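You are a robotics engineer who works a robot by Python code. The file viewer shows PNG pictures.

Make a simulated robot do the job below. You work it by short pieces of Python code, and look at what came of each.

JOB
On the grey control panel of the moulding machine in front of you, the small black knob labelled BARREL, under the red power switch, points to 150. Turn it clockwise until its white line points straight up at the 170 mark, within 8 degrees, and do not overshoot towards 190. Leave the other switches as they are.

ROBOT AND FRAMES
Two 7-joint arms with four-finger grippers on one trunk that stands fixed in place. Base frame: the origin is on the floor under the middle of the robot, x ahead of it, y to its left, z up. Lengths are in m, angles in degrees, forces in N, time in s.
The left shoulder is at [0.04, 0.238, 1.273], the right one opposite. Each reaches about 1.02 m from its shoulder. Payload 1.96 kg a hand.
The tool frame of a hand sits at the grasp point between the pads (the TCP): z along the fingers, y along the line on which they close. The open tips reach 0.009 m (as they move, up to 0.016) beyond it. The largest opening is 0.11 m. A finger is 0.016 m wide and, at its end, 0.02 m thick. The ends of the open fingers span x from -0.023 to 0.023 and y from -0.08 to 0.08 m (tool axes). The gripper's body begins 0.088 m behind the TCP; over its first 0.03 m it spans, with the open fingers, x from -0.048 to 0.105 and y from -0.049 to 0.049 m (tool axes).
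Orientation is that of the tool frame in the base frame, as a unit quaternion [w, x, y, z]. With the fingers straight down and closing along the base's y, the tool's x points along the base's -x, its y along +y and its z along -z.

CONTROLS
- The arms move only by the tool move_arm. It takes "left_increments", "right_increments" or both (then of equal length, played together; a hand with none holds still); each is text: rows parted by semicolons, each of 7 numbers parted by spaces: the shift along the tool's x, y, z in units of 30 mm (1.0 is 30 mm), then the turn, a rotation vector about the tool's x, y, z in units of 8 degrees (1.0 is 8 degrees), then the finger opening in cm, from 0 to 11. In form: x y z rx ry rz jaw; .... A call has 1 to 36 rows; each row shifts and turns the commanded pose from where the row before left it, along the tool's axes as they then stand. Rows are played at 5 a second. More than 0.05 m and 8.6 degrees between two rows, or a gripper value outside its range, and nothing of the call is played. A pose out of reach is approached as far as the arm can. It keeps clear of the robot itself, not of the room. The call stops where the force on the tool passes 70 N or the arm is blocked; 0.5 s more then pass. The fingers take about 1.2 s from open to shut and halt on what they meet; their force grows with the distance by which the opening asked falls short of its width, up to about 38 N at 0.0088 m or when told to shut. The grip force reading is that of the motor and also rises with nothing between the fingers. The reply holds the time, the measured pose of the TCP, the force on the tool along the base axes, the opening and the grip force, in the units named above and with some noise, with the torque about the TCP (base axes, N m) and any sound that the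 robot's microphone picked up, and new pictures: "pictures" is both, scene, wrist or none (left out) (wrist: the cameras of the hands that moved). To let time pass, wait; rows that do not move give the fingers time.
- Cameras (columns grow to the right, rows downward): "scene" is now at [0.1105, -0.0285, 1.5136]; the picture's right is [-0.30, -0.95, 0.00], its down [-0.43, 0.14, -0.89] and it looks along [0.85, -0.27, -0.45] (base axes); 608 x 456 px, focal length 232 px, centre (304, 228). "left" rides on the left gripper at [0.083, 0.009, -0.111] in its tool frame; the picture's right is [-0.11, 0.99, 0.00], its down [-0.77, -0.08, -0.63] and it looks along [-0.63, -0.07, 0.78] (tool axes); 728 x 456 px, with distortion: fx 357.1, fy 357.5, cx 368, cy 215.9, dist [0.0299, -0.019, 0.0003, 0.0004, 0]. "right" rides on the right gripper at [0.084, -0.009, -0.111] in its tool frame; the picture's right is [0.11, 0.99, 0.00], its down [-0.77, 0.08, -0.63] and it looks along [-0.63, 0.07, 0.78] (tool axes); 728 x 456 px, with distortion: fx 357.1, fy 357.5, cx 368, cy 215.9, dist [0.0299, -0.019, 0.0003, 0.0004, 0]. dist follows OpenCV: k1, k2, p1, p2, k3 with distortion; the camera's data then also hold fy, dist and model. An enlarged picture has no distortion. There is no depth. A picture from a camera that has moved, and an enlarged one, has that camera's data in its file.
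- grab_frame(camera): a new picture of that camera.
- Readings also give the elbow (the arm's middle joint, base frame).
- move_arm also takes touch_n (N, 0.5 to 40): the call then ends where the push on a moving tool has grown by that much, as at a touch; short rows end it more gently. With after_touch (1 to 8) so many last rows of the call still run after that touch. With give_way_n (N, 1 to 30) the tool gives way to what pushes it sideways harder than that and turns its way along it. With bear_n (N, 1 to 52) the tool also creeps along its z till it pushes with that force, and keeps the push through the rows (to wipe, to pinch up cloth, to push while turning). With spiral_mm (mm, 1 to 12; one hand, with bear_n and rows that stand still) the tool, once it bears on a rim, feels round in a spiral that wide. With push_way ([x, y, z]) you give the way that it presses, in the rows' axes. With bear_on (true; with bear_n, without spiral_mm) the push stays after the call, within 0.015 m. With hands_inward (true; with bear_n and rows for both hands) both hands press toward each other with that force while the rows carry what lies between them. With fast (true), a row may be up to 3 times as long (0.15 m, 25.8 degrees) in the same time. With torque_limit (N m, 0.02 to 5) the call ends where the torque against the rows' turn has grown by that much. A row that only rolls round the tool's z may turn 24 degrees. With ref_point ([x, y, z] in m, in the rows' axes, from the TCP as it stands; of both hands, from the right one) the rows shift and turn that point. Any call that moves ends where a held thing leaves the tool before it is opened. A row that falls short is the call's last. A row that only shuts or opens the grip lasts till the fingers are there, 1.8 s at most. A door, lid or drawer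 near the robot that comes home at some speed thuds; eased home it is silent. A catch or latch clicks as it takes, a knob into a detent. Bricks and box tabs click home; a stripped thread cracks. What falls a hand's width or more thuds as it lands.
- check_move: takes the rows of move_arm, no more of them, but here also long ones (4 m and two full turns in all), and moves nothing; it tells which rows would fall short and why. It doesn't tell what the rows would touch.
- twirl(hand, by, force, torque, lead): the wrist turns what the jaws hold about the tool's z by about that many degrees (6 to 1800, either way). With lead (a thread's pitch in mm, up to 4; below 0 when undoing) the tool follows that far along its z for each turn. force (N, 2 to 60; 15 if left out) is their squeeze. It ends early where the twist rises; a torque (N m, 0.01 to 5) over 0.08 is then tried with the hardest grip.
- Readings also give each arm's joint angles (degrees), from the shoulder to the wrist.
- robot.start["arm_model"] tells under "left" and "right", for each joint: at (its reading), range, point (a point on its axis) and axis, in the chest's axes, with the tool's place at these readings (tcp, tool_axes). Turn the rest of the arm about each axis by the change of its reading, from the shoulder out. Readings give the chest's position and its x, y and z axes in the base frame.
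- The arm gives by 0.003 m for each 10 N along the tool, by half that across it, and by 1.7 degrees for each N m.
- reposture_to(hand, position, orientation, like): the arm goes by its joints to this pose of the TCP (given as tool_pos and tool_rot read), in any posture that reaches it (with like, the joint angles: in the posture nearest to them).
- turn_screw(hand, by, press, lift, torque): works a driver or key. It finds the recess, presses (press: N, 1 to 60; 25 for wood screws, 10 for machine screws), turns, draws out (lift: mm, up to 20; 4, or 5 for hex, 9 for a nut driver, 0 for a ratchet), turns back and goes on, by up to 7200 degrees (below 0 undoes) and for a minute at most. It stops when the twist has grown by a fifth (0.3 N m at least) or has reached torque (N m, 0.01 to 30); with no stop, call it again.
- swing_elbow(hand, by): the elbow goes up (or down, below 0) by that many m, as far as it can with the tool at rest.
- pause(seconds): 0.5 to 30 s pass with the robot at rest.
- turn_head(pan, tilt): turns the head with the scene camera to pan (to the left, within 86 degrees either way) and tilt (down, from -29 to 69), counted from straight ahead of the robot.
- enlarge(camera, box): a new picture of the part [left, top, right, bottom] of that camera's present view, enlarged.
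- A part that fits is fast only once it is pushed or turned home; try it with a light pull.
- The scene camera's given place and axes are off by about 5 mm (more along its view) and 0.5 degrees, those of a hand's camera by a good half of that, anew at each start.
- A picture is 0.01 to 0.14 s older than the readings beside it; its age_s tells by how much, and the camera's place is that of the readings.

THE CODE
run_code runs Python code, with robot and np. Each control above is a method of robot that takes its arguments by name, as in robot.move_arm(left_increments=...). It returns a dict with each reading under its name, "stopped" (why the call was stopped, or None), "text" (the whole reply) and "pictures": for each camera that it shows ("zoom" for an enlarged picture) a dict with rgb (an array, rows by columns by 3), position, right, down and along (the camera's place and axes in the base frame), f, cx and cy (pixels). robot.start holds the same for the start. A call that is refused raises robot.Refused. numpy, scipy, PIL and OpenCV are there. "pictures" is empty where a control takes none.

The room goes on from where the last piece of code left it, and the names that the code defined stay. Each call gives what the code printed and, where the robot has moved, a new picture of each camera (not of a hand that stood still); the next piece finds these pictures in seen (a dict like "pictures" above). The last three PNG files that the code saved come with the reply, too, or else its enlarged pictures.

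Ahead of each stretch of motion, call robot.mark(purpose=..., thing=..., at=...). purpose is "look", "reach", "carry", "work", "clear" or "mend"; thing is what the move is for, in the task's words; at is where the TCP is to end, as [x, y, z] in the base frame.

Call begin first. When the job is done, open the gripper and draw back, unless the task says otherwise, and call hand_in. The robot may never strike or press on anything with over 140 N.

Request:
begin()

```text
The code runs in /workdir/runs/start0.
time: 0.0
left_tool_pos: [0.3164, 0.1832, 1.3325]
left_tool_rot: [0.0, -0.028, 1.0, -0.001]
left_contact_force: [-0.4, 0.4, 0.3]
left_wrist_torque: [-0.01, -0.01, 0.02]
left_gripper_width: 0.1099
left_grip_force: 0.0
left_joint angles: [121.0, 42.5, -70.9, 130.0, -91.8, 128.9, -126.2]
left_elbow: [0.3308, 0.5146, 1.4619]
right_tool_pos: [0.3507, -0.101, 1.3122]
right_tool_rot: [-0.002, -0.026, 1.0, 0.001]
right_contact_force: [0.2, 0.5, 0.1]
right_wrist_torque: [0.0, 0.0, 0.02]
right_gripper_width: 0.1101
right_grip_force: 0.0
right_joint angles: [113.5, 29.4, -68.8, 124.7, -100.0, 129.1, -125.9]
right_elbow: [0.4054, -0.4296, 1.4458]
chest position: [0.0005, 0.001, 1.2725]
chest axes: [[1.0, 0.0, 0.0], [0.0, 1.0, 0.0], [0.0, 0.0, 1.0]]
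head pan, tilt: [-17.5, 26.7]
at 0 s; pictures: scene, right, left
```

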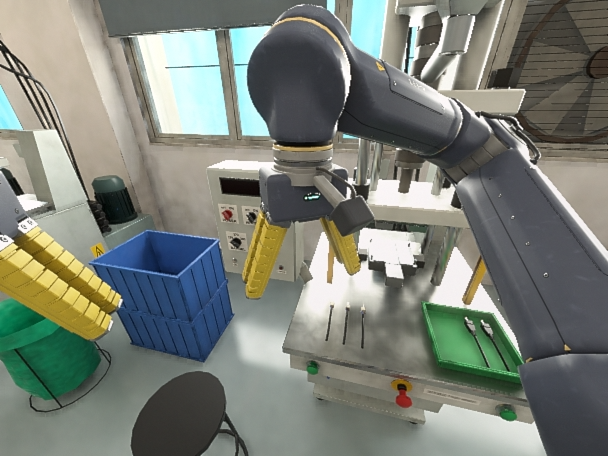

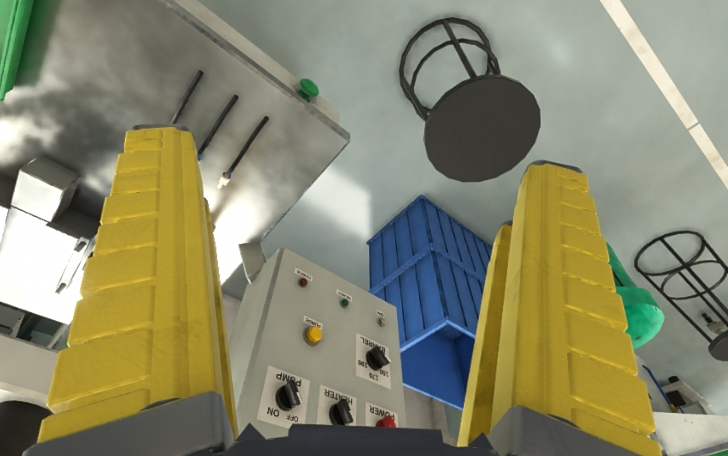

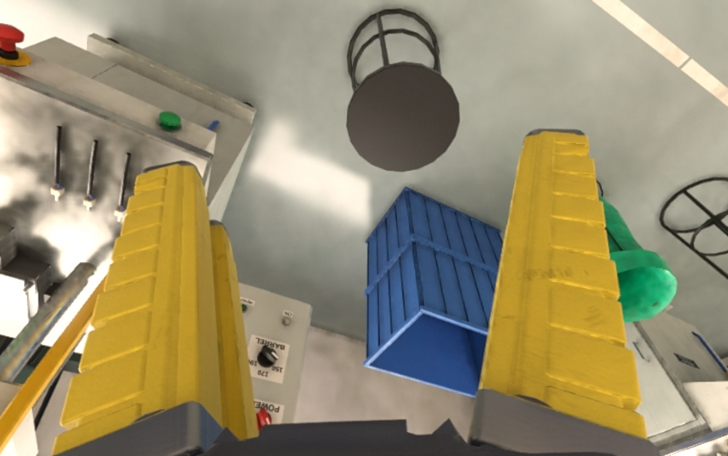

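```python
from PIL import Image
import json
s=robot.start
print(s.keys())
print(s['arm_model'])
for k,p in s['pictures'].items():
    print(k,{a:b for a,b in p.items() if a!='rgb'})
Z={}
for k,box in [('scene',[200,180,300,290]),('right',[240,260,420,440]),('left',[210,280,330,440])]:
    r=robot.enlarge(camera=k,box=box)
    p=r['pictures']['zoom']; Z[k]=p
    print(k,p['rgb'].shape,{a:b for a,b in p.items() if a!='rgb'})
    Image.fromarray(p['rgb']).save(f'z_{k}.png')
```

```text
dict_keys(['stopped', 'text', 'time', 'left_tool_pos', 'left_tool_rot', 'left_contact_force', 'left_wrist_torque', 'left_gripper_width', 'left_grip_force', 'left_joint angles', 'left_elbow', 'right_tool_pos', 'right_tool_rot', 'right_contact_force', 'right_wrist_torque', 'right_gripper_width', 'right_grip_force', 'right_joint angles', 'right_elbow', 'chest position', 'chest axes', 'head pan, tilt', 'pictures', 'arm_model'])
{'left': {'at': [121.0, 42.46, -70.87, 130.02, -91.83, 128.92, -126.22], 'range': [[-66.0, 170.0], [-23.0, 147.0], [-147.0, 147.0], [2.0, 144.0], [-164.0, 164.0], [-164.0, 164.0], [-172.0, 172.0]], 'point': [[0.04, 0.1611, 0.0], [0.04, 0.2383, 0.0], [0.124, 0.3279, 0.0504], [0.3323, 0.514, 0.1883], [0.3435, 0.4099, 0.2353], [0.3161, 0.1838, 0.2872], [0.3161, 0.1837, 0.2322]], 'axis': [[0.0, -1.0, 0.0], [-0.515, 0.0, 0.8572], [-0.6324, -0.6751, -0.3799], [0.6762, -0.2417, -0.6959], [0.1172, 0.9679, -0.2223], [0.6694, 0.5503, 0.4991], [0.0005, 0.0014, 1.0]], 'slides': [False, False, False, False, False, False, False], 'tcp': [0.316, 0.1835, 0.0594], 'tool_axes': [[-0.9985, -0.0554, 0.0006], [-0.0554, 0.9985, -0.0014], [-0.0005, -0.0014, -1.0]]}, 'right': {'at': [113.47, 29.4, -68.83, 124.69, -100.01, 129.09, -125.89], 'range': [[-66.0, 170.0], [-23.0, 147.0], [-147.0, 147.0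], [2.0, 144.0], [-164.0, 164.0], [-164.0, 164.0], [-172.0, 172.0]], 'point': [[0.04, -0.1611, 0.0], [0.04, -0.2383, 0.0], [0.1461, -0.3035, 0.0461], [0.4028, -0.4287, 0.1706], [0.4046, -0.3226, 0.2144], [0.3514, -0.1013, 0.2669], [0.3514, -0.1012, 0.2119]], 'axis': [[0.0, -1.0, 0.0], [0.3983, 0.0, -0.9172], [0.7991, -0.4909, 0.347], [-0.5341, -0.3147, 0.7847], [-0.2278, 0.9474, 0.2249], [-0.7278, 0.4712, -0.4982], [-0.0013, 0.002, -1.0]], 'slides': [False, False, False, False, False, False, False], 'tcp': [0.3511, -0.1009, 0.0391], 'tool_axes': [[-0.9986, -0.0523, 0.0012], [-0.0523, 0.9986, 0.0021], [-0.0013, 0.002, -1.0]]}}
scene {'position': array([ 0.1105, -0.0285,  1.5136]), 'right': array([-0.3002, -0.9539,  0.    ]), 'down': array([-0.4289,  0.135 , -0.8932]), 'along': array([ 0.852 , -0.2682, -0.4496]), 'f': 231.9, 'cx': 304.0, 'cy': 228.0, 'age_s': 0.035}
right {'position': array([ 0.2689, -0.115 ,  1.4225]), 'right': array([-0.1574,  0.9876,  0.0014]), 'down': array([0.7681, 0.1215, 0.6287]), 'along': array([ 0.6207,  0.1   , -0.7777]), 'f': 357.1, 'cx': 368.0, 'cy': 215.9, 'fy': 357.5, 'dist': array([ 0.0299, -0.019 ,  0.0003,  0.0004,  0.    ]), 'model': 'radial', 'age_s': 0.032}
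left {'position': array([0.231 , 0.1887, 1.4428]), 'right': array([ 0.0511,  0.9987, -0.0012]), 'down': array([ 0.7758, -0.039 ,  0.6297]), 'along': array([ 0.6288, -0.0332, -0.7768]), 'f': 357.1, 'cx': 368.0, 'cy': 215.9, 'fy': 357.5, 'dist': array([ 0.0299, -0.019 ,  0.0003,  0.0004,  0.    ]), 'model': 'radial', 'age_s': 0.029}
scene (456, 608, 3) {'position': array([ 0.1105, -0.0285,  1.5136]), 'right': array([-0.3002, -0.9539,  0.    ]), 'down': array([-0.4289,  0.135 , -0.8932]), 'along': array([ 0.852 , -0.2682, -0.4496]), 'f': 961.5, 'cx': 527.9, 'cy': 199.0, 'age_s': 0.035}
right (453, 728, 3) {'position': array([ 0.2689, -0.115 ,  1.4225]), 'right': array([-0.1574,  0.9876,  0.0014]), 'down': array([0.7681, 0.1215, 0.6287]), 'along': array([ 0.6207,  0.1   , -0.7777]), 'f': 910.2, 'cx': 460.2, 'cy': -111.9, 'age_s': 0.032}
left (453, 728, 3) {'position': array([0.231 , 0.1887, 1.4428]), 'right': array([ 0.0511,  0.9987, -0.0012]), 'down': array([ 0.7758, -0.039 ,  0.6297]), 'along': array([ 0.6288, -0.0332, -0.7768]), 'f': 1024.0, 'cx': 643.3, 'cy': -182.7, 'age_s': 0.029}
at 0 s; pictures: z_scene.png, z_right.png, z_left.png
```

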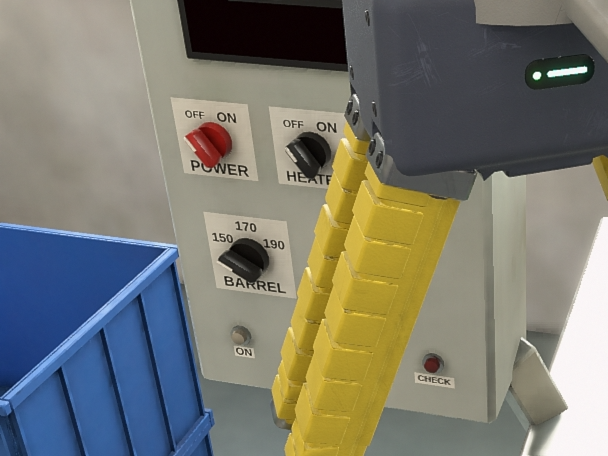

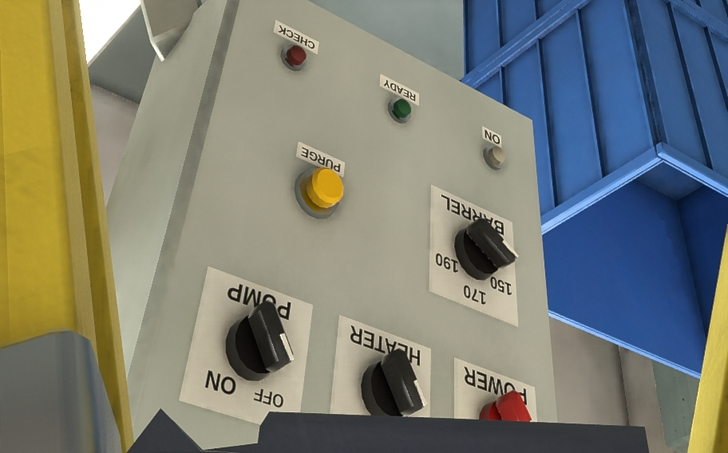

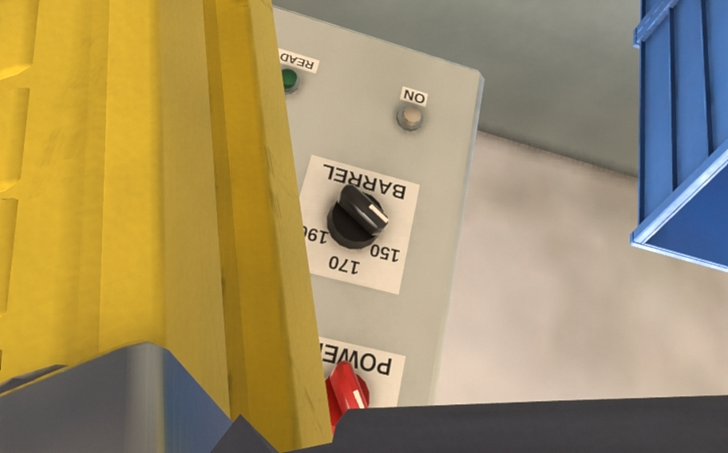

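```python
Z2={}
for k,box in [('scene',[218,226,258,256]),('right',[340,330,410,392]),('left',[236,330,300,388])]:
    r=robot.enlarge(camera=k,box=box)
    p=r['pictures']['zoom']; Z2[k]=p
    print(k,p['rgb'].shape,{a:b for a,b in p.items() if a!='rgb'})
    Image.fromarray(p['rgb']).save(f'z2_{k}.png')
def ray(p,uv):
    d=p['along']+p['right']*(uv[0]-p['cx'])/p['f']+p['down']*(uv[1]-p['cy'])/p.get('fy',p['f'])
    return np.array(p['position']),d/np.linalg.norm(d)
def tri(obs):
    A=np.zeros((3,3));b=np.zeros(3);R=[ray(p,uv) for p,uv in obs]
    for o,d in R:
        M=np.eye(3)-np.outer(d,d);A+=M;b+=M@o
    X=np.linalg.solve(A,b)
    return X,[round(np.linalg.norm(np.cross(X-o,d))*1000,1) for o,d in R]
def proj(p,X):
    v=np.array(X)-p['position']
    return np.array([p['cx']+p['f']*(v@p['right'])/(v@p['along']),p['cy']+p.get('fy',p['f'])*(v@p['down'])/(v@p['along'])])
np.set_printoptions(precision=4,suppress=True)
S,R_,L=Z['scene'],Z['right'],Z['left']
print('TL',tri([(S,(203.5,211.5)),(R_,(518,326)),(L,(399,294))]))
print('TR',tri([(S,(288,220)),(R_,(429.5,292))]))
print('BL',tri([(S,(217,290)),(R_,(513,223)),(L,(420,182.5))]))
print('BR',tri([(S,(296,298)),(R_,(431,184.5)),(L,(311.5,155))]))
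print('check',tri([(S,(432,365)),(R_,(296,55))]))
print('on',tri([(S,(239,336)),(R_,(498,156)),(L,(412,117))]))
print('ready',tri([(R_,(402,108)),(L,(289,78))]))
```

```text
scene (456, 608, 3) {'position': array([ 0.1105, -0.0285,  1.5136]), 'right': array([-0.3002, -0.9539,  0.    ]), 'down': array([-0.4289,  0.135 , -0.8932]), 'along': array([ 0.852 , -0.2682, -0.4496]), 'f': 3525.6, 'cx': 1307.2, 'cy': 30.4, 'age_s': 0.035}
right (453, 728, 3) {'position': array([ 0.2689, -0.115 ,  1.4225]), 'right': array([-0.1574,  0.9876,  0.0014]), 'down': array([0.7681, 0.1215, 0.6287]), 'along': array([ 0.6207,  0.1   , -0.7777]), 'f': 2645.9, 'cx': 312.3, 'cy': -841.5, 'age_s': 0.032}
left (453, 728, 3) {'position': array([0.231 , 0.1887, 1.4428]), 'right': array([ 0.0511,  0.9987, -0.0012]), 'down': array([ 0.7758, -0.039 ,  0.6297]), 'along': array([ 0.6288, -0.0332, -0.7768]), 'f': 2817.9, 'cx': 1148.5, 'cy': -894.2, 'age_s': 0.029}
TL (array([0.8302, 0.0124, 1.1535]), [np.float64(9.0), np.float64(2.9), np.float64(6.2)])
TR (array([ 0.7982, -0.0491,  1.1557]), [np.float64(5.6), np.float64(5.6)])
BL (array([0.8291, 0.0126, 1.0817]), [np.float64(8.2), np.float64(1.7), np.float64(6.8)])
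BR (array([ 0.7924, -0.049 ,  1.0831]), [np.float64(9.5), np.float64(3.1), np.float64(6.8)])
check (array([ 0.7076, -0.1428,  1.0611]), [np.float64(5.9), np.float64(5.9)])
on (array([0.8183, 0.0014, 1.0388]), [np.float64(9.6), np.float64(3.3), np.float64(6.5)])
ready (array([ 0.7782, -0.0736,  1.029 ]), [np.float64(2.4), np.float64(2.4)])
at 0 s; pictures: z2_scene.png, z2_right.png, z2_left.png
```

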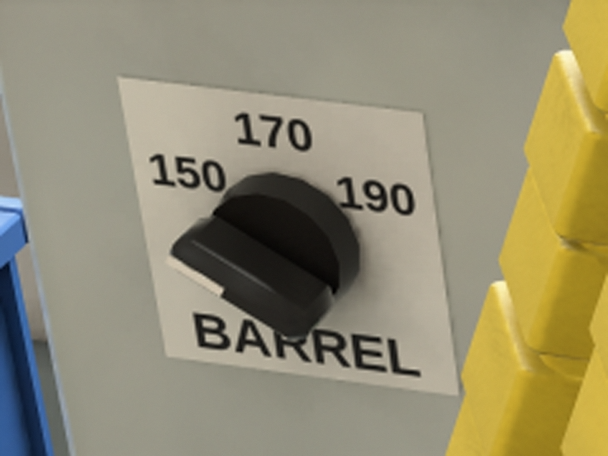

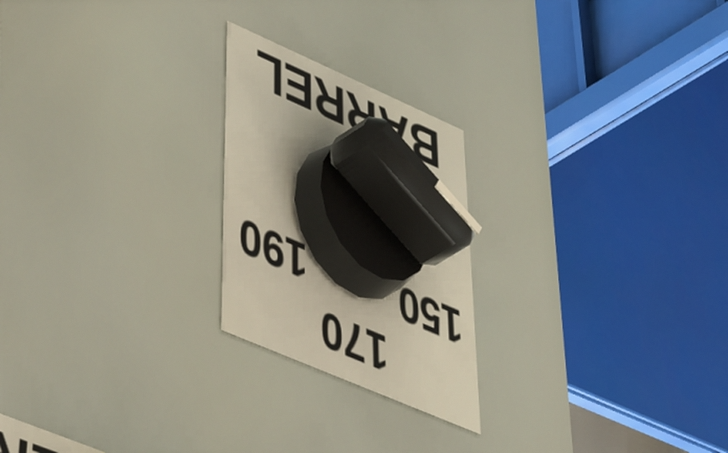

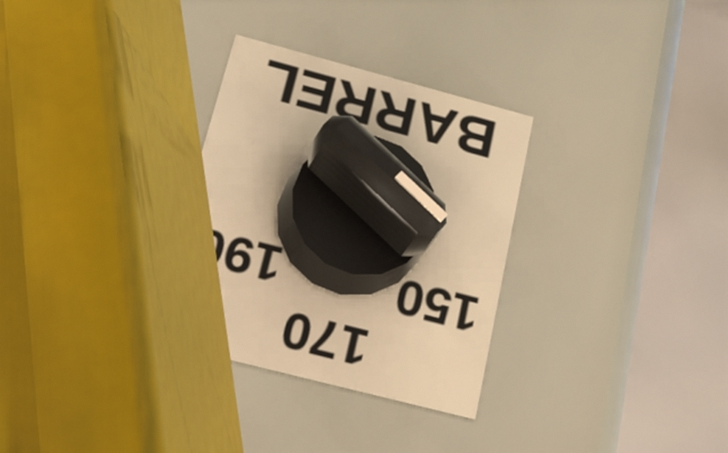

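```python
from scipy.optimize import least_squares
from scipy.spatial.transform import Rotation as Rot
S2,R2,L2=Z2['scene'],Z2['right'],Z2['left']
# panel frame: u right (seen from front), v up, w outward
def frame(yaw,tilt=0,roll=0):
    n=np.array([np.cos(yaw),np.sin(yaw),0]); u=np.array([np.sin(yaw),-np.cos(yaw),0]); v=np.array([0,0,1.])
    F=np.c_[u,v,-n]
    return F@Rot.from_rotvec([tilt,0,roll]).as_matrix()
obs=[('TL','s',S2,(117.5,76)),('TR','s',S2,(423.5,113)),('BL','s',S2,(166,355)),('BR','s',S2,(458.5,395)),
('TL','r',R2,(481,434)),('TR','r',R2,(222,330)),('BL','r',R2,(463.5,131)),('BR','r',R2,(227.5,20.5)),
('TL','l',L2,(475.5,419)),('BL','l',L2,(533,117)),('BR','l',L2,(237,35)),
('w0','s',S2,(222,293)),('w1','s',S2,(167,259)),('w0','r',R2,(437,184)),('w1','r',R2,(479,230)),('w0','l',L2,(398,175)),('w1','l',L2,(443,218)),
('pBL','s',S,(205,377)),('pBL','r',R_,(531,118)),('pBL','l',L,(481,71)),
('powBL','s',S,(184,173)),('powBL','r',R_,(535,387)),('powBL','l',L,(405,355)),
('powBR','s',S,(258,181)),('powBR','r',R_,(455,358.5)),
('heatBL','s',S,(278,183.5)),('heatBL','r',R_,(431,349)),
('chkBL','s',S,(415,383)),('chkBL','r',R_,(320,41)),('chkBR','s',S,(455,388)),('chkBR','r',R_,(276,20)),
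]
flat=['pBL','powBL','powBR','heatBL','chkBL','chkBR']
def model(x):
    C=x[:3];F=frame(x[3],x[4],x[5]);a,b=x[6],x[7]
    P={'TL':(-a,b,0),'TR':(a,b,0),'BL':(-a,-b,0),'BR':(a,-b,0),'w0':(x[8],x[9],x[12]),'w1':(x[10],x[11],x[12])}
    for i,k in enumerate(flat): P[k]=(x[13+2*i],x[14+2*i],0)
    return C,F,P
n0=13+2*len(flat)
def adj(p,e):
    q=dict(p);Rm=Rot.from_rotvec(e[3:]).as_matrix()
    q['position']=p['position']+e[:3]
    for k in('right','down','along'):q[k]=Rm@p[k]
    return q
def res(x):
    C,F,P=model(x);E={k:x[n0+6*i:n0+6*i+6] for i,k in enumerate('srl')}
    r=[]
    for nm,c,p,uv in obs:
        r+=list((proj(adj(p,E[c]),C+F@np.array(P[nm]))-uv)/1.5)
    for k in 'srl':
        m=1 if k=='s' else .6
        r+=list(E[k][:3]/(.004*m))+list(E[k][3:]/(np.radians(.45)*m))
    r+=[x[4]/.01,x[5]/.002]
    return np.array(r)
x0=np.r_[.81,-.018,1.118,-.5,0,0,.035,.035,0,0,-.01,.01,.03,np.zeros(2*len(flat)),np.zeros(18)]
sol=least_squares(res,x0,x_scale=.01);x=sol.x
C,F,P=model(x);print(C,np.degrees(x[3:6]),{k:np.round(v,4) for k,v in P.items()});print(sol.fun.round(1))
print(np.sqrt(np.diag(np.linalg.inv(sol.jac.T@sol.jac)))[:13])
print('angle',np.degrees(np.arctan2(x[10]-x[8],x[11]-x[9])))
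E={k:x[n0+6*i:n0+6*i+6] for i,k in enumerate('srl')};print(E)
Image.fromarray(s['pictures']['scene']['rgb']).resize((1216,912),Image.LANCZOS).save('sc.png')
```

```text
[ 0.806  -0.0185  1.1183] [-30.744    0.229   -0.0153] {'TL': array([-0.0355,  0.0356,  0.    ]), 'TR': array([0.0355, 0.0356, 0.    ]), 'BL': array([-0.0355, -0.0356,  0.    ]), 'BR': array([ 0.0355, -0.0356,  0.    ]), 'w0': array([-0.0021,  0.0015,  0.0259]), 'w1': array([-0.0137,  0.0081,  0.0259]), 'pBL': array([-0.0633, -0.1347,  0.    ]), 'powBL': array([-0.0462,  0.0681,  0.    ]), 'powBR': array([0.0158, 0.0687, 0.    ]), 'heatBL': array([0.0329, 0.0684, 0.    ]), 'chkBL': array([ 0.1323, -0.1042,  0.    ]), 'chkBR': array([ 0.1666, -0.1029,  0.    ])}
[-0.1  0.1 -0.8  0.   0.2  0.   0.4  0.4 -0.1  0.4 -0.4 -0.3  0.1 -0.2
  0.1  0.1 -0.  -0.1  0.2  0.2 -0.2  0.4  0.  -0.6  0.3 -0.3  0.2 -0.5
  0.1  0.3 -0.  -0.1  0.2 -0.5 -0.2  1.2  0.8  0.6 -0.9  0.1  0.3  0.1
 -0.4 -0.1  0.5  0.3 -0.2 -0.2 -0.1 -0.2  0.3 -0.1  0.3 -0.  -0.2  0.3
 -0.2  0.2 -0.2  0.3 -0.2  0.2 -0.3  0.1 -0.1  0.1  1.7 -0.4 -0.1  0.
 -0.2  0.7 -0.   0.3  0.3 -0.1  0.2 -1.1 -0.6  0.1  0.4 -0.1]
[0.0091 0.0026 0.0056 0.0072 0.0062 0.0019 0.0005 0.0006 0.0005 0.0005
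 0.0005 0.0006 0.0009]
angle -60.15018114677
{'s': array([-0.0012,  0.0003, -0.0003,  0.001 ,  0.013 , -0.003 ]), 'r': array([-0.0003,  0.0001, -0.0005,  0.0034, -0.0002,  0.0013]), 'l': array([ 0.0007, -0.0002,  0.0006, -0.0052, -0.0029,  0.0005])}
at 0 s; pictures: sc.png
```

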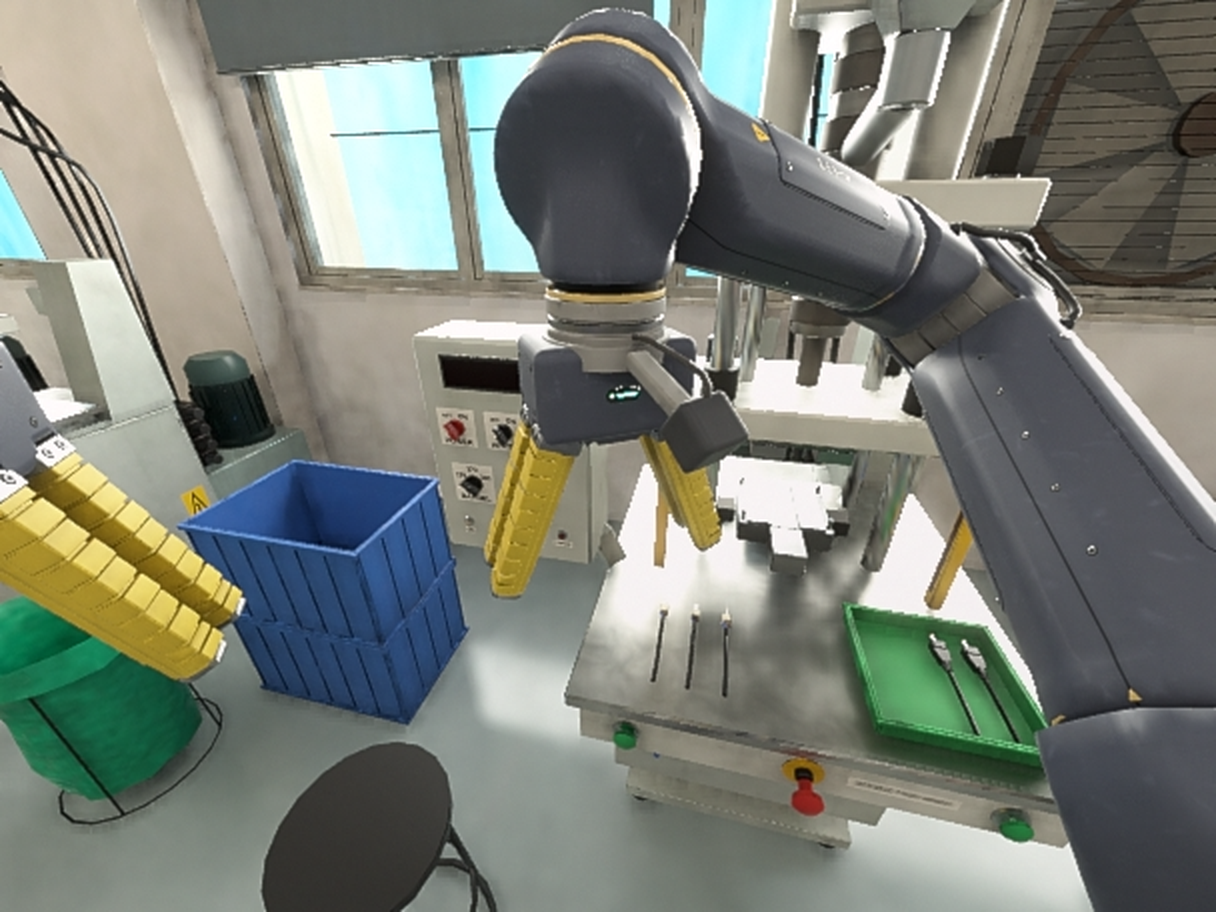

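```python
from scipy.spatial.transform import Slerp
def q2R(q): return Rot.from_quat([q[1],q[2],q[3],q[0]])
def toolR(F,ang):
    # ang: pointer angle, clockwise from up; tool x opposite to the pointer
    a=np.radians(ang); ptr=F[:,0]*np.sin(a)+F[:,1]*np.cos(a)
    z=-F[:,2]; xx=-ptr; return Rot.from_matrix(np.c_[xx,np.cross(z,xx),z])
def rows_from(p0,R0,poses):
    out=[];p=np.array(p0,float);Rc=R0
    for pp,RR,j in poses:
        d=Rc.inv().apply(pp-p)/.03; rv=np.degrees((Rc.inv()*RR).as_rotvec())/8
        out.append(' '.join(f'{v:.5f}' for v in [*d,*rv])+f' {j:.2f}')
        p=np.array(pp);Rc=RR
    return '; '.join(out)
F=frame(x[3]); n=-F[:,2]
p0=np.array(s['left_tool_pos']);R0=q2R(s['left_tool_rot'])
Rg=toolR(F,-60); pre=C-n*0.10
print(pre,np.degrees((R0.inv()*Rg).magnitude()))
def ease(t): return t*t*(3-2*t)
N=24; sl=Slerp([0,1],Rot.concatenate([R0,Rg]))
c1=p0+(pre-p0)*.3; c2=pre-n*.12
poses=[]
for i in range(1,N+1):
    t=ease(i/N)
    pp=(1-t)**3*p0+3*(1-t)**2*t*c1+3*(1-t)*t*t*c2+t**3*pre
    poses.append((pp,sl(t),11+(4.5-11)*t))
rows=rows_from(p0,R0,poses)
print(robot.check_move(left_increments=rows)['text'])
g=C-n*.028
full=poses+[(g,Rg,4.5)]+[(g,toolR(F,a),4.5) for a in (-45,-30,-15,0,10)]
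r=robot.check_move(left_increments=rows_from(p0,R0,full));print(r)
```

```text
[0.7201 0.0327 1.1183] 92.83167474624766
left hand would fall short: row 16, 17, 18, 19, 20, 21, 22, 23 (row 16: joint 5 at its end (1 is at the shoulder); short by 0.013 m and 3.0 degrees; another posture of the arm reaches the last pose)
{'stopped': None, 'text': 'left hand would fall short: row 16, 17, 18, 19, 20, 21, 22, 23, 24, 25, 26, 27, 28, 29, 30 (row 16: joint 5 at its end (1 is at the shoulder); short by 0.013 m and 3.0 degrees; another posture of the arm reaches the last pose)', 'left hand would fall short': 'row 16, 17, 18, 19, 20, 21, 22, 23, 24, 25, 26, 27, 28, 29, 30 (row 16: joint 5 at its end (1 is at the shoulder); short by 0.013 m and 3.0 degrees; another posture of the arm reaches the last pose)', 'pictures': {}}
at 0 s; pictures: scene
```

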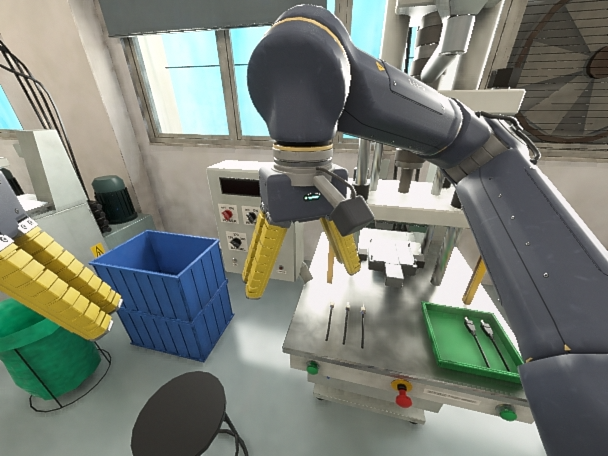

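```python
AM=s['arm_model'];chest=np.array(s['chest position'])
def fk(h,q,pts=False):
    m=AM[h];T=np.eye(4);out=[]
    for i in range(7):
        a=np.array(m['axis'][i]);a=a/np.linalg.norm(a);p=np.array(m['point'][i])
        out.append(T[:3,:3]@p+T[:3,3]+chest)
        Rm=Rot.from_rotvec(a*np.radians(q[i]-m['at'][i])).as_matrix()
        Ti=np.eye(4);Ti[:3,:3]=Rm;Ti[:3,3]=p-Rm@p;T=T@Ti
    pos=T[:3,:3]@np.array(m['tcp'])+T[:3,3]+chest
    RR=Rot.from_matrix(T[:3,:3]@np.array(m['tool_axes']).T)
    return (pos,RR,out) if pts else (pos,RR)
def ik(h,p,RR,q0,qref=None,w=1e-4):
    rg=np.array(AM[h]['range']);qref=q0 if qref is None else qref
    def f(q):
        pp,R1=fk(h,q);return np.r_[(pp-p)*10,(R1*RR.inv()).as_rotvec()*3,(q-qref)*w]
    so=least_squares(f,np.clip(q0,rg[:,0]+.1,rg[:,1]-.1),bounds=(rg[:,0],rg[:,1]),max_nfev=60)
    return so.x,np.linalg.norm(so.fun[:6])
rng=np.random.default_rng(0)
qs=np.array(s['left_joint angles']);rg=np.array(AM['left']['range'])
for flip in (0,180):
    found=[]
    for k in range(12):
        q,e=ik('left',pre,toolR(F,-60+flip),rng.uniform(rg[:,0],rg[:,1]),qs)
        if e<.003 and not any(np.abs(q-f).max()<15 for f in found):
            found.append(q)
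            q2,e2=ik('left',g,toolR(F,-60+flip),q);q3,e3=ik('left',g,toolR(F,flip),q2)
            print(flip,q.round(0),q2.round(0),q3.round(0),round(e3,4),fk('left',q,True)[2][3])
```

```text
0 [  88.   33. -112.  109.  136.   59.  -19.] [  87.   26. -110.   96.  139.   52.  -13.] [ 100.   19. -130.   96.  135.   61.  -57.] 0.0 [0.4274 0.455  1.2455]
0 [  84.   34. -107.  109.  -11.  -57. -172.] [  85.   27. -106.   96.  -13.  -50. -170.] [ 105.   11. -147.   91.  -18.  -70. -172.] 0.4745 [0.4219 0.461  1.2248]
0 [ 30.   7. -22. 109.  34. -50.  74.] [ 37.   3. -23.  96.  32. -43.  71.] [ 45.  16. -44.  96.  16. -37.  43.] 0.0 [0.2868 0.2814 0.9058]
180 [ 50.  30. -58. 109.   5. -44. -49.] [ 55.  23. -60.  96.   4. -37. -51.] [ 69.  28. -81.  96.  -8. -42. -79.] 0.0 [0.355  0.4363 1.0292]
180 [ 65.  35. -79. 109.  -5. -48. -21.] [ 67.  27. -80.  96.  -7. -41. -22.] [  83.   27. -103.   96.  -13.  -49.  -54.] 0.0 [0.3879 0.4661 1.115 ]
180 [ 49.  29. -56. 109. 164.  43. 106.] [ 55.  23. -60.  96. 164.  37. 112.] [ 68.  28. -81.  96. 151.  42.  78.] 0.0 [0.3519 0.4321 1.022 ]
at 0 s; pictures: none, as the robot has not moved
```

```python
def tR(F,ang): return toolR(F,ang+180)
Rg=tR(F,-60)
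qB,e=ik('left',pre,Rg,np.array([65,35,-79,109,-5,-48,-21.]));print(qB,e)
for t in np.linspace(0,1,11):
    pp,RR,pts=fk('left',qs+(qB-qs)*t,True);print(round(t,1),pp,RR.as_matrix()[:,2].round(2),RR.as_matrix()[:,0].round(2),pts[3])
N=34
poses=[]
for i in range(1,N+1):
    t=.6*i/N+.4*ease(i/N)
    pp,RR=fk('left',qs+(qB-qs)*t);poses.append((pp,RR,11+(4.5-11)*t))
print(robot.check_move(left_increments=rows_from(p0,R0,poses))['text'])
print(max(np.degrees((a[1].inv()*b[1]).magnitude()) for a,b in zip(poses,poses[1:])),sum(np.degrees((a[1].inv()*b[1]).magnitude()) for a,b in zip(poses,poses[1:])),np.degrees((R0.inv()*Rg).magnitude()))
sl=Slerp([0,1],Rot.concatenate([R0,Rg]));poses2=[]
for i in range(1,N+1):
    t=ease(i/N)
    pp=(1-t)**3*p0+3*(1-t)**2*t*c1+3*(1-t)*t*t*c2+t**3*pre
    poses2.append((pp,sl(t),11+(4.5-11)*t))
print(robot.check_move(left_increments=rows_from(p0,R0,poses2))['text'])
```

```text
[ 64.6864  34.9319 -79.4529 109.1717  -5.4397 -47.9113 -21.3075] 1.8366073133373357e-07
0.0 [0.3166 0.1846 1.3319] [-0. -0. -1.] [-1.   -0.06  0.  ] [0.3326 0.5152 1.4607]
0.1 [0.3311 0.1327 1.3132] [-0.11 -0.21 -0.97] [-0.99 -0.08  0.13] [0.3533 0.5105 1.4323]
0.2 [0.3414 0.0785 1.3049] [-0.22 -0.43 -0.87] [-0.94 -0.13  0.3 ] [0.371  0.5057 1.4016]
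0.3 [0.3554 0.0271 1.3083] [-0.31 -0.64 -0.7 ] [-0.84 -0.16  0.52] [0.3857 0.5009 1.369 ]
0.4 [ 0.3809 -0.0167  1.3198] [-0.33 -0.82 -0.48] [-0.66 -0.16  0.73] [0.397  0.496  1.3347]
0.5 [ 0.423  -0.0485  1.3314] [-0.26 -0.94 -0.23] [-0.41 -0.11  0.9 ] [0.4049 0.4911 1.2991]
0.6 [ 0.4815 -0.065   1.3332] [-0.09 -1.   -0.01] [-0.12  0.    0.99] [0.4091 0.4862 1.2626]
0.7 [ 0.5511 -0.0645  1.3158] [ 0.15 -0.98  0.14] [0.16 0.16 0.97] [0.4095 0.4812 1.2255]
0.8 [ 0.6219 -0.0467  1.2733] [ 0.42 -0.89  0.19] [0.37 0.36 0.86] [0.4061 0.4762 1.1883]
0.9 [ 0.6818 -0.0133  1.2056] [ 0.67 -0.73  0.14] [0.47 0.56 0.68] [0.3989 0.4711 1.1513]
1.0 [0.7201 0.0327 1.1183] [ 0.86 -0.51 -0.  ] [0.44 0.74 0.5 ] [0.3879 0.466  1.1149]
left hand would fall short: row 34 (row 34: joint 5 at its end (1 is at the shoulder); short by 0.009 m and 3.0 degrees; another posture of the arm reaches the last pose)
8.029291525195514 202.28637678152725 161.7187849564492
left hand would fall short: row 20, 21, 22, 23, 24, 25, 26, 27, 28, 29, 30, 31, 32 (row 20: joint 3, 5 at its end (1 is at the shoulder); short by 0.011 m and 4.0 degrees; another posture of the arm reaches the last pose)
at 0 s; pictures: scene
```

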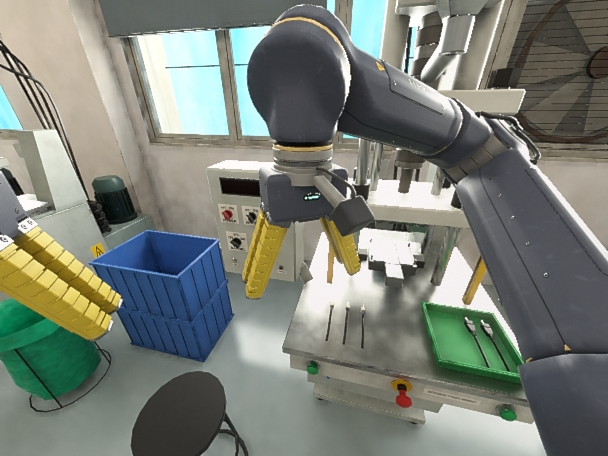

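```python
def handpts(p,RR):
    L_=[(sx*.023,sy*.08,.009) for sx in(-1,1) for sy in(-1,1)]+[(sx*.023,sy*.065,-.04) for sx in(-1,1) for sy in(-1,1)]+[(xx,sy*.049,zz) for xx in(-.048,.105) for sy in(-1,1) for zz in(-.088,-.13)]+[(sx*.05,sy*.05,zz) for sx in(-1,1) for sy in(-1,1) for zz in (-.18,-.23)]
    return p+RR.apply(np.array(L_))
RH=handpts(np.array(s['right_tool_pos']),q2R(s['right_tool_rot']))
cands={}
for flip in (180,0):
  for seed in ([50,30,-58,109,5,-44,-49],[42,22,-45,109,15,-45,-70],[36,15,-33,109,25,-47,-90],[30,7,-22,109,34,-50,-106],[27,-3,-8,109,45,-54,-125]):
    seed=np.array(seed,float)
    if flip==0: seed[6]+=180
    q,e=ik('left',pre,toolR(F,-60+flip),seed)
    path=[fk('left',qs+(q-qs)*t) for t in np.linspace(0,1,31)]
    dmin=min(np.linalg.norm(handpts(*a)[:,None]-RH[None],axis=2).min() for a in path)
    u=(pre-p0)/np.linalg.norm(pre-p0)
    dev=max(np.linalg.norm(np.cross(a[0]-p0,u)) for a in path)
    pan=min(((C-handpts(*a))@n).min() for a in path)
    ln=sum(np.linalg.norm(a[0]-b[0]) for a,b in zip(path,path[1:]));rot=sum(np.degrees((a[1].inv()*b[1]).magnitude()) for a,b in zip(path,path[1:]))
    cands[(flip,seed[0])]=q
    print(flip,q.round(0),'clear',round(dmin,3),'dev',round(dev,3),'panel',round(pan,3),'len',round(ln,3),'rot',round(rot),fk('left',q,True)[2][3])
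```

```text
180 [ 50.  30. -58. 109.   5. -44. -49.] clear 0.007 dev 0.227 panel 0.075 len 0.757 rot 213 [0.355  0.4364 1.0293]
180 [ 41.  24. -44. 109.  16. -43. -70.] clear 0.013 dev 0.247 panel 0.074 len 0.823 rot 222 [0.3304 0.3962 0.9754]
180 [ 34.  16. -32. 109.  26. -46. -89.] clear 0.019 dev 0.268 panel 0.072 len 0.903 rot 233 [0.3069 0.3427 0.933 ]
180 [  30.    7.  -22.  109.   34.  -50. -106.] clear 0.019 dev 0.289 panel 0.072 len 0.988 rot 245 [0.2869 0.2818 0.9059]
180 [  27.   -5.   -9.  109.   43.  -58. -123.] clear 0.015 dev 0.317 panel 0.073 len 1.105 rot 260 [0.2668 0.1954 0.8933]
0 [ 50.  30. -58. 109.   5. -44. 131.] clear 0.016 dev 0.227 panel 0.075 len 0.757 rot 333 [0.3551 0.4363 1.0294]
0 [ 41.  24. -44. 109.  16. -43. 110.] clear 0.013 dev 0.247 panel 0.074 len 0.823 rot 328 [0.3304 0.3962 0.9754]
0 [ 34.  16. -32. 109.  26. -46.  91.] clear 0.011 dev 0.268 panel 0.074 len 0.903 rot 325 [0.3069 0.3427 0.933 ]
0 [ 30.   7. -22. 109.  34. -50.  74.] clear 0.013 dev 0.289 panel 0.075 len 0.988 rot 323 [0.2869 0.2818 0.9059]
0 [ 27.  -5.  -9. 109.  43. -58.  57.] clear 0.008 dev 0.317 panel 0.076 len 1.106 rot 323 [0.2668 0.1954 0.8934]
at 0 s; pictures: none, as the robot has not moved
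```

```python
def mkpath(bulge,N=32,lag=1.0,by=0.0):
    out=[];sl=Slerp([0,1],Rot.concatenate([R0,Rg]))
    c1=p0+(pre-p0)*.35+np.array([0,by,0]);c2=pre-n*.10
    for i in range(1,N+1):
        t=.5*i/N+.5*ease(i/N)
        pp=(1-t)**3*p0+3*(1-t)**2*t*c1+3*(1-t)*t*t*c2+t**3*pre
        tr=t**lag
        RR=Rot.from_rotvec([0,0,-np.radians(bulge)*np.sin(np.pi*tr)])*sl(tr)
        out.append((pp,RR,11+(4.5-11)*t))
    return out
for a in mkpath(0)[3::4]: print(a[0],a[1].as_matrix()[:,2].round(2))
for bulge in (-30,-20,-10,0,10,20,30):
    ps=mkpath(bulge)
    q=qs.copy();tr=[]
    for a in ps:
        q,e=ik('left',a[0],a[1],q);tr.append(q)
    dmin=min(np.linalg.norm(handpts(*a[:2])[:,None]-RH[None],axis=2).min() for a in ps)
    try: tx=robot.check_move(left_increments=rows_from(p0,R0,ps))['text']
    except robot.Refused as ex: tx=str(ex)
    print(bulge,round(dmin,3),tr[15].round(0),q.round(0),tx)
```

```text
[0.3527 0.17   1.3124] [ 0.13  0.11 -0.99]
[0.4058 0.1517 1.2806] [ 0.33  0.22 -0.92]
[0.4703 0.1303 1.2401] [ 0.57  0.28 -0.78]
[0.539  0.1073 1.1973] [ 0.79  0.22 -0.57]
[0.6037 0.0845 1.1598] [ 0.94  0.06 -0.35]
[0.6576 0.0634 1.1339] [ 0.97 -0.16 -0.17]
[0.6966 0.0454 1.1212] [ 0.93 -0.37 -0.05]
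[0.7201 0.0327 1.1183] [ 0.86 -0.51  0.  ]
-30 0.02 [ 127.    6. -121.  120. -139.  123. -147.] [ 129.   -0. -147.  103. -164.   46. -172.] left hand would fall short: row 13, 14, 15, 16, 17, 18, 19, 20, 21, 22, 23, 25, 26, 27, 28, 29, 30, 31, 32 (row 13: the arm would meet the other arm; short by 0.008 m and 2.0 degrees; another posture of the arm reaches the last pose)
-20 0.02 [ 127.    9. -120.  126. -145.  120. -149.] [ 129.   -0. -147.  103. -164.   46. -172.] left hand would fall short: row 15, 16, 17, 18, 19, 20, 21, 22, 23, 24, 25, 26, 27, 28, 29, 30, 31, 32 (row 15: the arm would meet the other arm; short by 0.021 m and 6.0 degrees; another posture of the arm reaches the last pose)
-10 0.006 [ 126.   13. -119.  131. -151.  116. -152.] [ 129.   -0. -147.  103. -164.   46. -172.] left hand would fall short: row 17, 18, 19, 20, 21, 26, 27, 28, 29, 30, 31, 32 (row 17: the arm would meet the other arm; short by 0.017 m and 5.0 degrees; another posture of the arm reaches the last pose)
0 0.019 [ 125.   18. -118.  136. -157.  112. -157.] [ 129.   -0. -147.  103. -164.   46. -172.] left hand would fall short: row 20, 21, 22, 23, 24, 25, 26, 27, 28, 29, 30, 31, 32 (row 20: joint 3, 5 at its end (1 is at the shoulder); short by 0.016 m and 6.0 degrees; another posture of the arm reaches the last pose)
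10 0.048 [ 123.   24. -116.  139. -162.  107. -163.] [ 129.   -0. -147.  103. -164.   46. -172.] left hand would fall short: row 18, 19, 20, 21, 22, 23, 24, 25, 26, 27, 28, 29, 30, 31, 32 (row 18: joint 3, 5 at its end (1 is at the shoulder); short by 0.009 m and 3.0 degrees; another posture of the arm reaches the last pose)
20 0.073 [ 120.   31. -113.  141. -164.  100. -170.] [ 129.   -0. -147.  103. -164.   46. -172.] left hand would fall short: row 17, 18, 19, 20, 21, 22, 23, 24, 25, 26, 27, 28, 29, 30, 31, 32 (row 17: joint 5 at its end (1 is at the shoulder); short by 0.009 m and 3.0 degrees; another posture of the arm reaches the last pose)
30 0.089 [ 122.   36. -116.  142. -162.   85. -172.] [ 129.   -0. -147.  103. -164.   46. -172.] left hand would fall short: row 17, 18, 19, 20, 21, 22, 23, 24, 25, 26, 27, 28, 29, 30, 31 (row 17: joint 4, 5 at its end (1 is at the shoulder); short by 0.016 m and 5.0 degrees; another posture of the arm reaches the last pose)
at 0 s; pictures: scene
```

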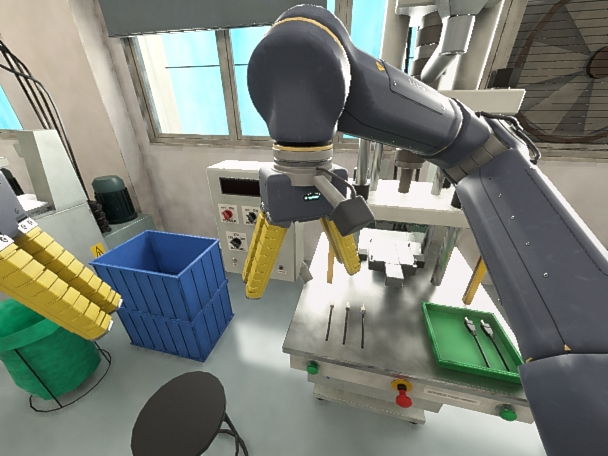

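```python
import time
_m=AM['left'];_A=np.array(_m['axis']);_A/=np.linalg.norm(_A,axis=1)[:,None];_P=np.array(_m['point']);_at=np.array(_m['at'])
def fkv(Q):
    M=len(Q);Rr=np.tile(np.eye(3),(M,1,1));tt=np.zeros((M,3));el=None
    for i in range(7):
        if i==3: el=Rr@_P[i]+tt+chest
        Ri=Rot.from_rotvec(np.radians(Q[:,i]-_at[i])[:,None]*_A[i]).as_matrix()
        tt=tt+np.einsum('mij,mj->mi',Rr,_P[i]-Ri@_P[i]);Rr=Rr@Ri
    return Rr@np.array(_m['tcp'])+tt+chest,Rr@np.array(_m['tool_axes']).T,el
def jpath(qe,c,t):
    c=c.reshape(3,7)
    return qs+(qe-qs)*t[:,None]+sum(np.sin((k+1)*np.pi*t)[:,None]*c[k] for k in range(3))
def optpath(qe):
    t=np.linspace(0,1,21)
    def f(c):
        Q=jpath(qe,c,t);pp,RR,el=fkv(Q);Rr=Rot.from_matrix(RR)
        return np.r_[np.radians(np.diff(Q,axis=0)).ravel(),np.diff(pp,axis=0).ravel()*14,(Rr[:-1].inv()*Rr[1:]).as_rotvec().ravel()*1.0,np.maximum(Q[:,3]-138,0)*.1]
    return least_squares(f,np.zeros(21)).x
opts={}
for seed in ([65,35,-79,109,-5,-48,-21],[84,34,-107,109,-11,-57,8],[100,27,-125,109,-15,-67,30]):
    qe,e=ik('left',pre,Rg,np.array(seed,float));c=optpath(qe)
    N=34;ti=np.arange(1,N+1)/N;t=.65*ti+.35*ease(ti)
    Q=jpath(qe,c,t);pp,RR,el=fkv(Q)
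    ps=[(pp[i],Rot.from_matrix(RR[i]),11+(4.5-11)*min(1,t[i]*2)) for i in range(N)]
    dmin=min(np.linalg.norm(handpts(*a[:2])[:,None]-RH[None],axis=2).min() for a in ps)
    try: tx=robot.check_move(left_increments=rows_from(p0,R0,ps))['text']
    except robot.Refused as ex: tx=str(ex)
    opts[seed[0]]=(qe,c,ps,Q)
    print(qe.round(0),round(dmin,3),tx)
    for i in range(3,N,5): print('  ',Q[i].round(0),pp[i],RR[i][:,2].round(2),el[i])
```

```text
[ 65.  35. -79. 109.  -5. -48. -21.] 0.101 every row is in reach
   [ 115.   47.  -74.  126.  -86.  115. -116.] [0.3511 0.169  1.3117] [-0.11 -0.21 -0.97] [0.3319 0.5398 1.4198]
   [ 106.   53.  -78.  120.  -75.   93. -100.] [0.4096 0.1466 1.2805] [-0.2  -0.54 -0.82] [0.3223 0.5708 1.3598]
   [ 95.  56. -81. 116. -61.  65. -83.] [0.4778 0.1209 1.2472] [-0.12 -0.84 -0.53] [0.3107 0.5902 1.3001]
   [ 83.  56. -83. 115. -44.  33. -67.] [0.5466 0.0938 1.2105] [ 0.13 -0.97 -0.22] [0.3107 0.5902 1.2443]
   [ 74.  52. -83. 115. -29.   1. -50.] [0.614  0.0693 1.1735] [ 0.44 -0.9  -0.02] [0.3302 0.5657 1.1922]
   [ 68.  43. -82. 113. -16. -27. -34.] [0.6778 0.0485 1.1443] [ 0.7  -0.71  0.03] [0.3621 0.5183 1.1475]
   [ 65.  35. -79. 109.  -5. -48. -21.] [0.7201 0.0327 1.1183] [ 0.86 -0.51  0.  ] [0.3879 0.466  1.1149]
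[  84.   34. -107.  109.  -11.  -57.    8.] 0.101 every row is in reach
   [ 117.   47.  -76.  126.  -86.  114. -114.] [0.3517 0.1689 1.3117] [-0.09 -0.2  -0.98] [0.3275 0.5391 1.4294]
   [111.  52. -83. 121. -75.  91. -95.] [0.41   0.1462 1.2806] [-0.14 -0.51 -0.85] [0.3148 0.5699 1.3836]
   [104.  56. -91. 118. -62.  61. -74.] [0.4777 0.12   1.2472] [-0.05 -0.8  -0.6 ] [0.3044 0.5897 1.3396]
   [ 97.  56. -97. 118. -49.  27. -53.] [0.5472 0.093  1.2101] [ 0.19 -0.93 -0.33] [0.3114 0.5896 1.3011]
   [  91.   51. -102.  117.  -36.   -7.  -30.] [0.6142 0.0686 1.1741] [ 0.47 -0.87 -0.13] [0.3429 0.564  1.2683]
   [  87.   43. -105.  114.  -23.  -36.   -9.] [0.6775 0.0481 1.1438] [ 0.71 -0.7  -0.03] [0.3871 0.5148 1.2429]
   [  84.   34. -107.  109.  -11.  -57.    8.] [0.7201 0.0327 1.1183] [ 0.86 -0.51  0.  ] [0.422  0.4609 1.2248]
[  98.   28. -127.  109.  -11.  -67.   29.] 0.101 every row is in reach
   [ 119.   47.  -77.  127.  -86.  113. -113.] [0.3523 0.1686 1.3118] [-0.07 -0.19 -0.98] [0.3235 0.5389 1.437 ]
   [116.  52. -87. 123. -75.  88. -92.] [0.4105 0.1455 1.2807] [-0.1  -0.49 -0.87] [0.3075 0.5692 1.4021]
   [112.  56. -99. 120. -63.  57. -68.] [0.4779 0.1188 1.2468] [-0.   -0.77 -0.64] [0.2977 0.5875 1.3701]
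   [ 107.   55. -109.  120.  -51.   21.  -43.] [0.5483 0.0917 1.2096] [ 0.24 -0.89 -0.38] [0.3108 0.5834 1.3463]
   [ 103.   48. -117.  119.  -39.  -15.  -16.] [0.6149 0.0675 1.1746] [ 0.5  -0.84 -0.18] [0.3522 0.5498 1.3306]
   [ 100.   38. -123.  115.  -25.  -45.    9.] [0.6776 0.0476 1.1429] [ 0.72 -0.69 -0.07] [0.4041 0.4892 1.3196]
   [  98.   28. -127.  109.  -11.  -67.   29.] [0.7201 0.0327 1.1183] [ 0.86 -0.51  0.  ] [0.4422 0.4241 1.3099]
at 0 s; pictures: scene
```

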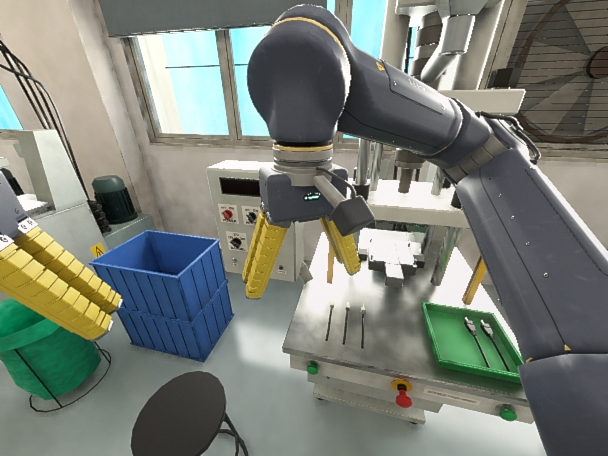

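```python
qe,c,ps,Q=opts[84]
ps[-1]=(pre,Rg,4.5)
tx=robot.check_move(left_increments=rows_from(p0,R0,ps+[(g,Rg,4.5),(g,tR(F,15),4.5)]))['text'];print(tx)
print('panel clearance',min(((C-handpts(*a[:2]))@n).min() for a in ps))
if tx.startswith('every'):
    robot.mark(purpose='reach',thing='BARREL knob',at=pre.tolist())
    r=robot.move_arm(left_increments=rows_from(p0,R0,ps));print(r['text'])
    cmd=(pre,Rg)
```

```text
every row is in reach
panel clearance 0.09099999999999997
time: 8.7
left_tool_pos: [0.7189, 0.0321, 1.1185]
left_tool_rot: [0.502, 0.685, 0.178, 0.497]
left_contact_force: [0.8, 1.0, 0.4]
left_wrist_torque: [0.03, 0.0, -0.02]
left_gripper_width: 0.0457
left_grip_force: 3.4
left_joint angles: [68.0, 35.4, -84.0, 109.3, -6.8, -49.2, -16.3]
left_elbow: [0.394, 0.4708, 1.1341]
right_tool_pos: [0.3506, -0.101, 1.3123]
right_tool_rot: [-0.002, -0.026, 1.0, 0.001]
right_contact_force: [-0.9, -0.9, -0.5]
right_wrist_torque: [0.04, -0.03, -0.01]
right_gripper_width: 0.1101
right_grip_force: 0.0
right_joint angles: [113.5, 29.4, -68.8, 124.7, -100.0, 129.1, -125.9]
right_elbow: [0.4054, -0.4296, 1.4458]
left joints allow a turn about the tool's z of: [220.0, -240.0]
chest position: [0.0004, 0.001, 1.2725]
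chest axes: [[1.0, 0.0, 0.0001], [0.0, 1.0, 0.0], [-0.0001, 0.0, 1.0]]
head pan, tilt: [-17.5, 26.7]
at 9 s; pictures: scene, left
```

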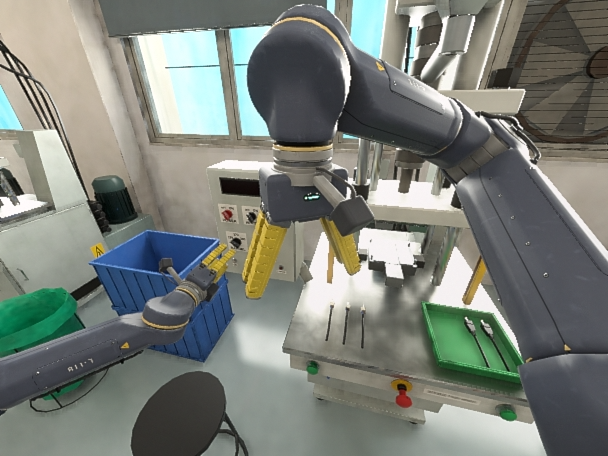

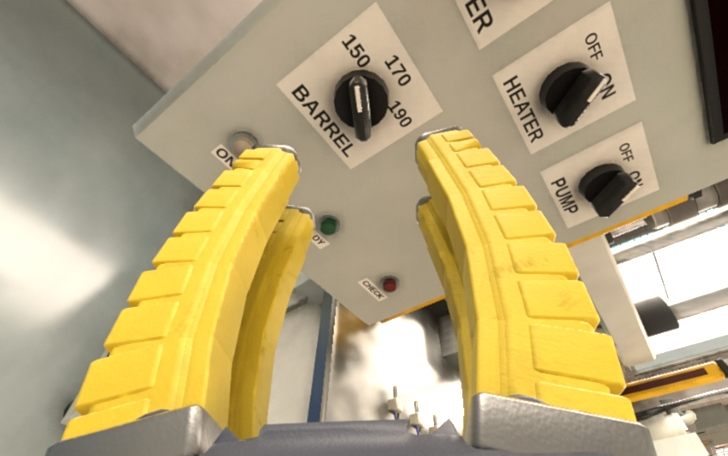

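```python
Z3={}
for nm,k,box in [('a','left',[230,0,500,180]),('b','left',[320,60,410,150]),('c','left',[0,0,728,456])]:
    r=robot.enlarge(camera=k,box=box)
    p=r['pictures']['zoom']; Z3[nm]=p
    print(k,p['rgb'].shape,{a:b for a,b in p.items() if a!='rgb'})
    Image.fromarray(p['rgb']).save(f'z3_{nm}.png')
print(r['text'])
```

```text
left (453, 728, 3) {'position': array([0.6581, 0.1469, 1.1685]), 'right': array([-0.2992, -0.5103,  0.8063]), 'down': array([-0.8631, -0.2155, -0.4567]), 'along': array([ 0.4068, -0.8325, -0.376 ]), 'f': 908.0, 'cx': 371.6, 'cy': 544.1, 'age_s': 0.023}
left (453, 728, 3) {'position': array([0.6581, 0.1469, 1.1685]), 'right': array([-0.2992, -0.5103,  0.8063]), 'down': array([-0.8631, -0.2155, -0.4567]), 'along': array([ 0.4068, -0.8325, -0.376 ]), 'f': 1813.4, 'cx': 379.2, 'cy': 787.3, 'age_s': 0.023}
left (453, 728, 3) {'position': array([0.6581, 0.1469, 1.1685]), 'right': array([-0.2992, -0.5103,  0.8063]), 'down': array([-0.8631, -0.2155, -0.4567]), 'along': array([ 0.4068, -0.8325, -0.376 ]), 'f': 356.2, 'cx': 368.6, 'cy': 214.5, 'age_s': 0.023}
1.00 times; it has an f, cx and cy of its own
at 9 s; pictures: z3_a.png, z3_b.png, z3_c.png
```

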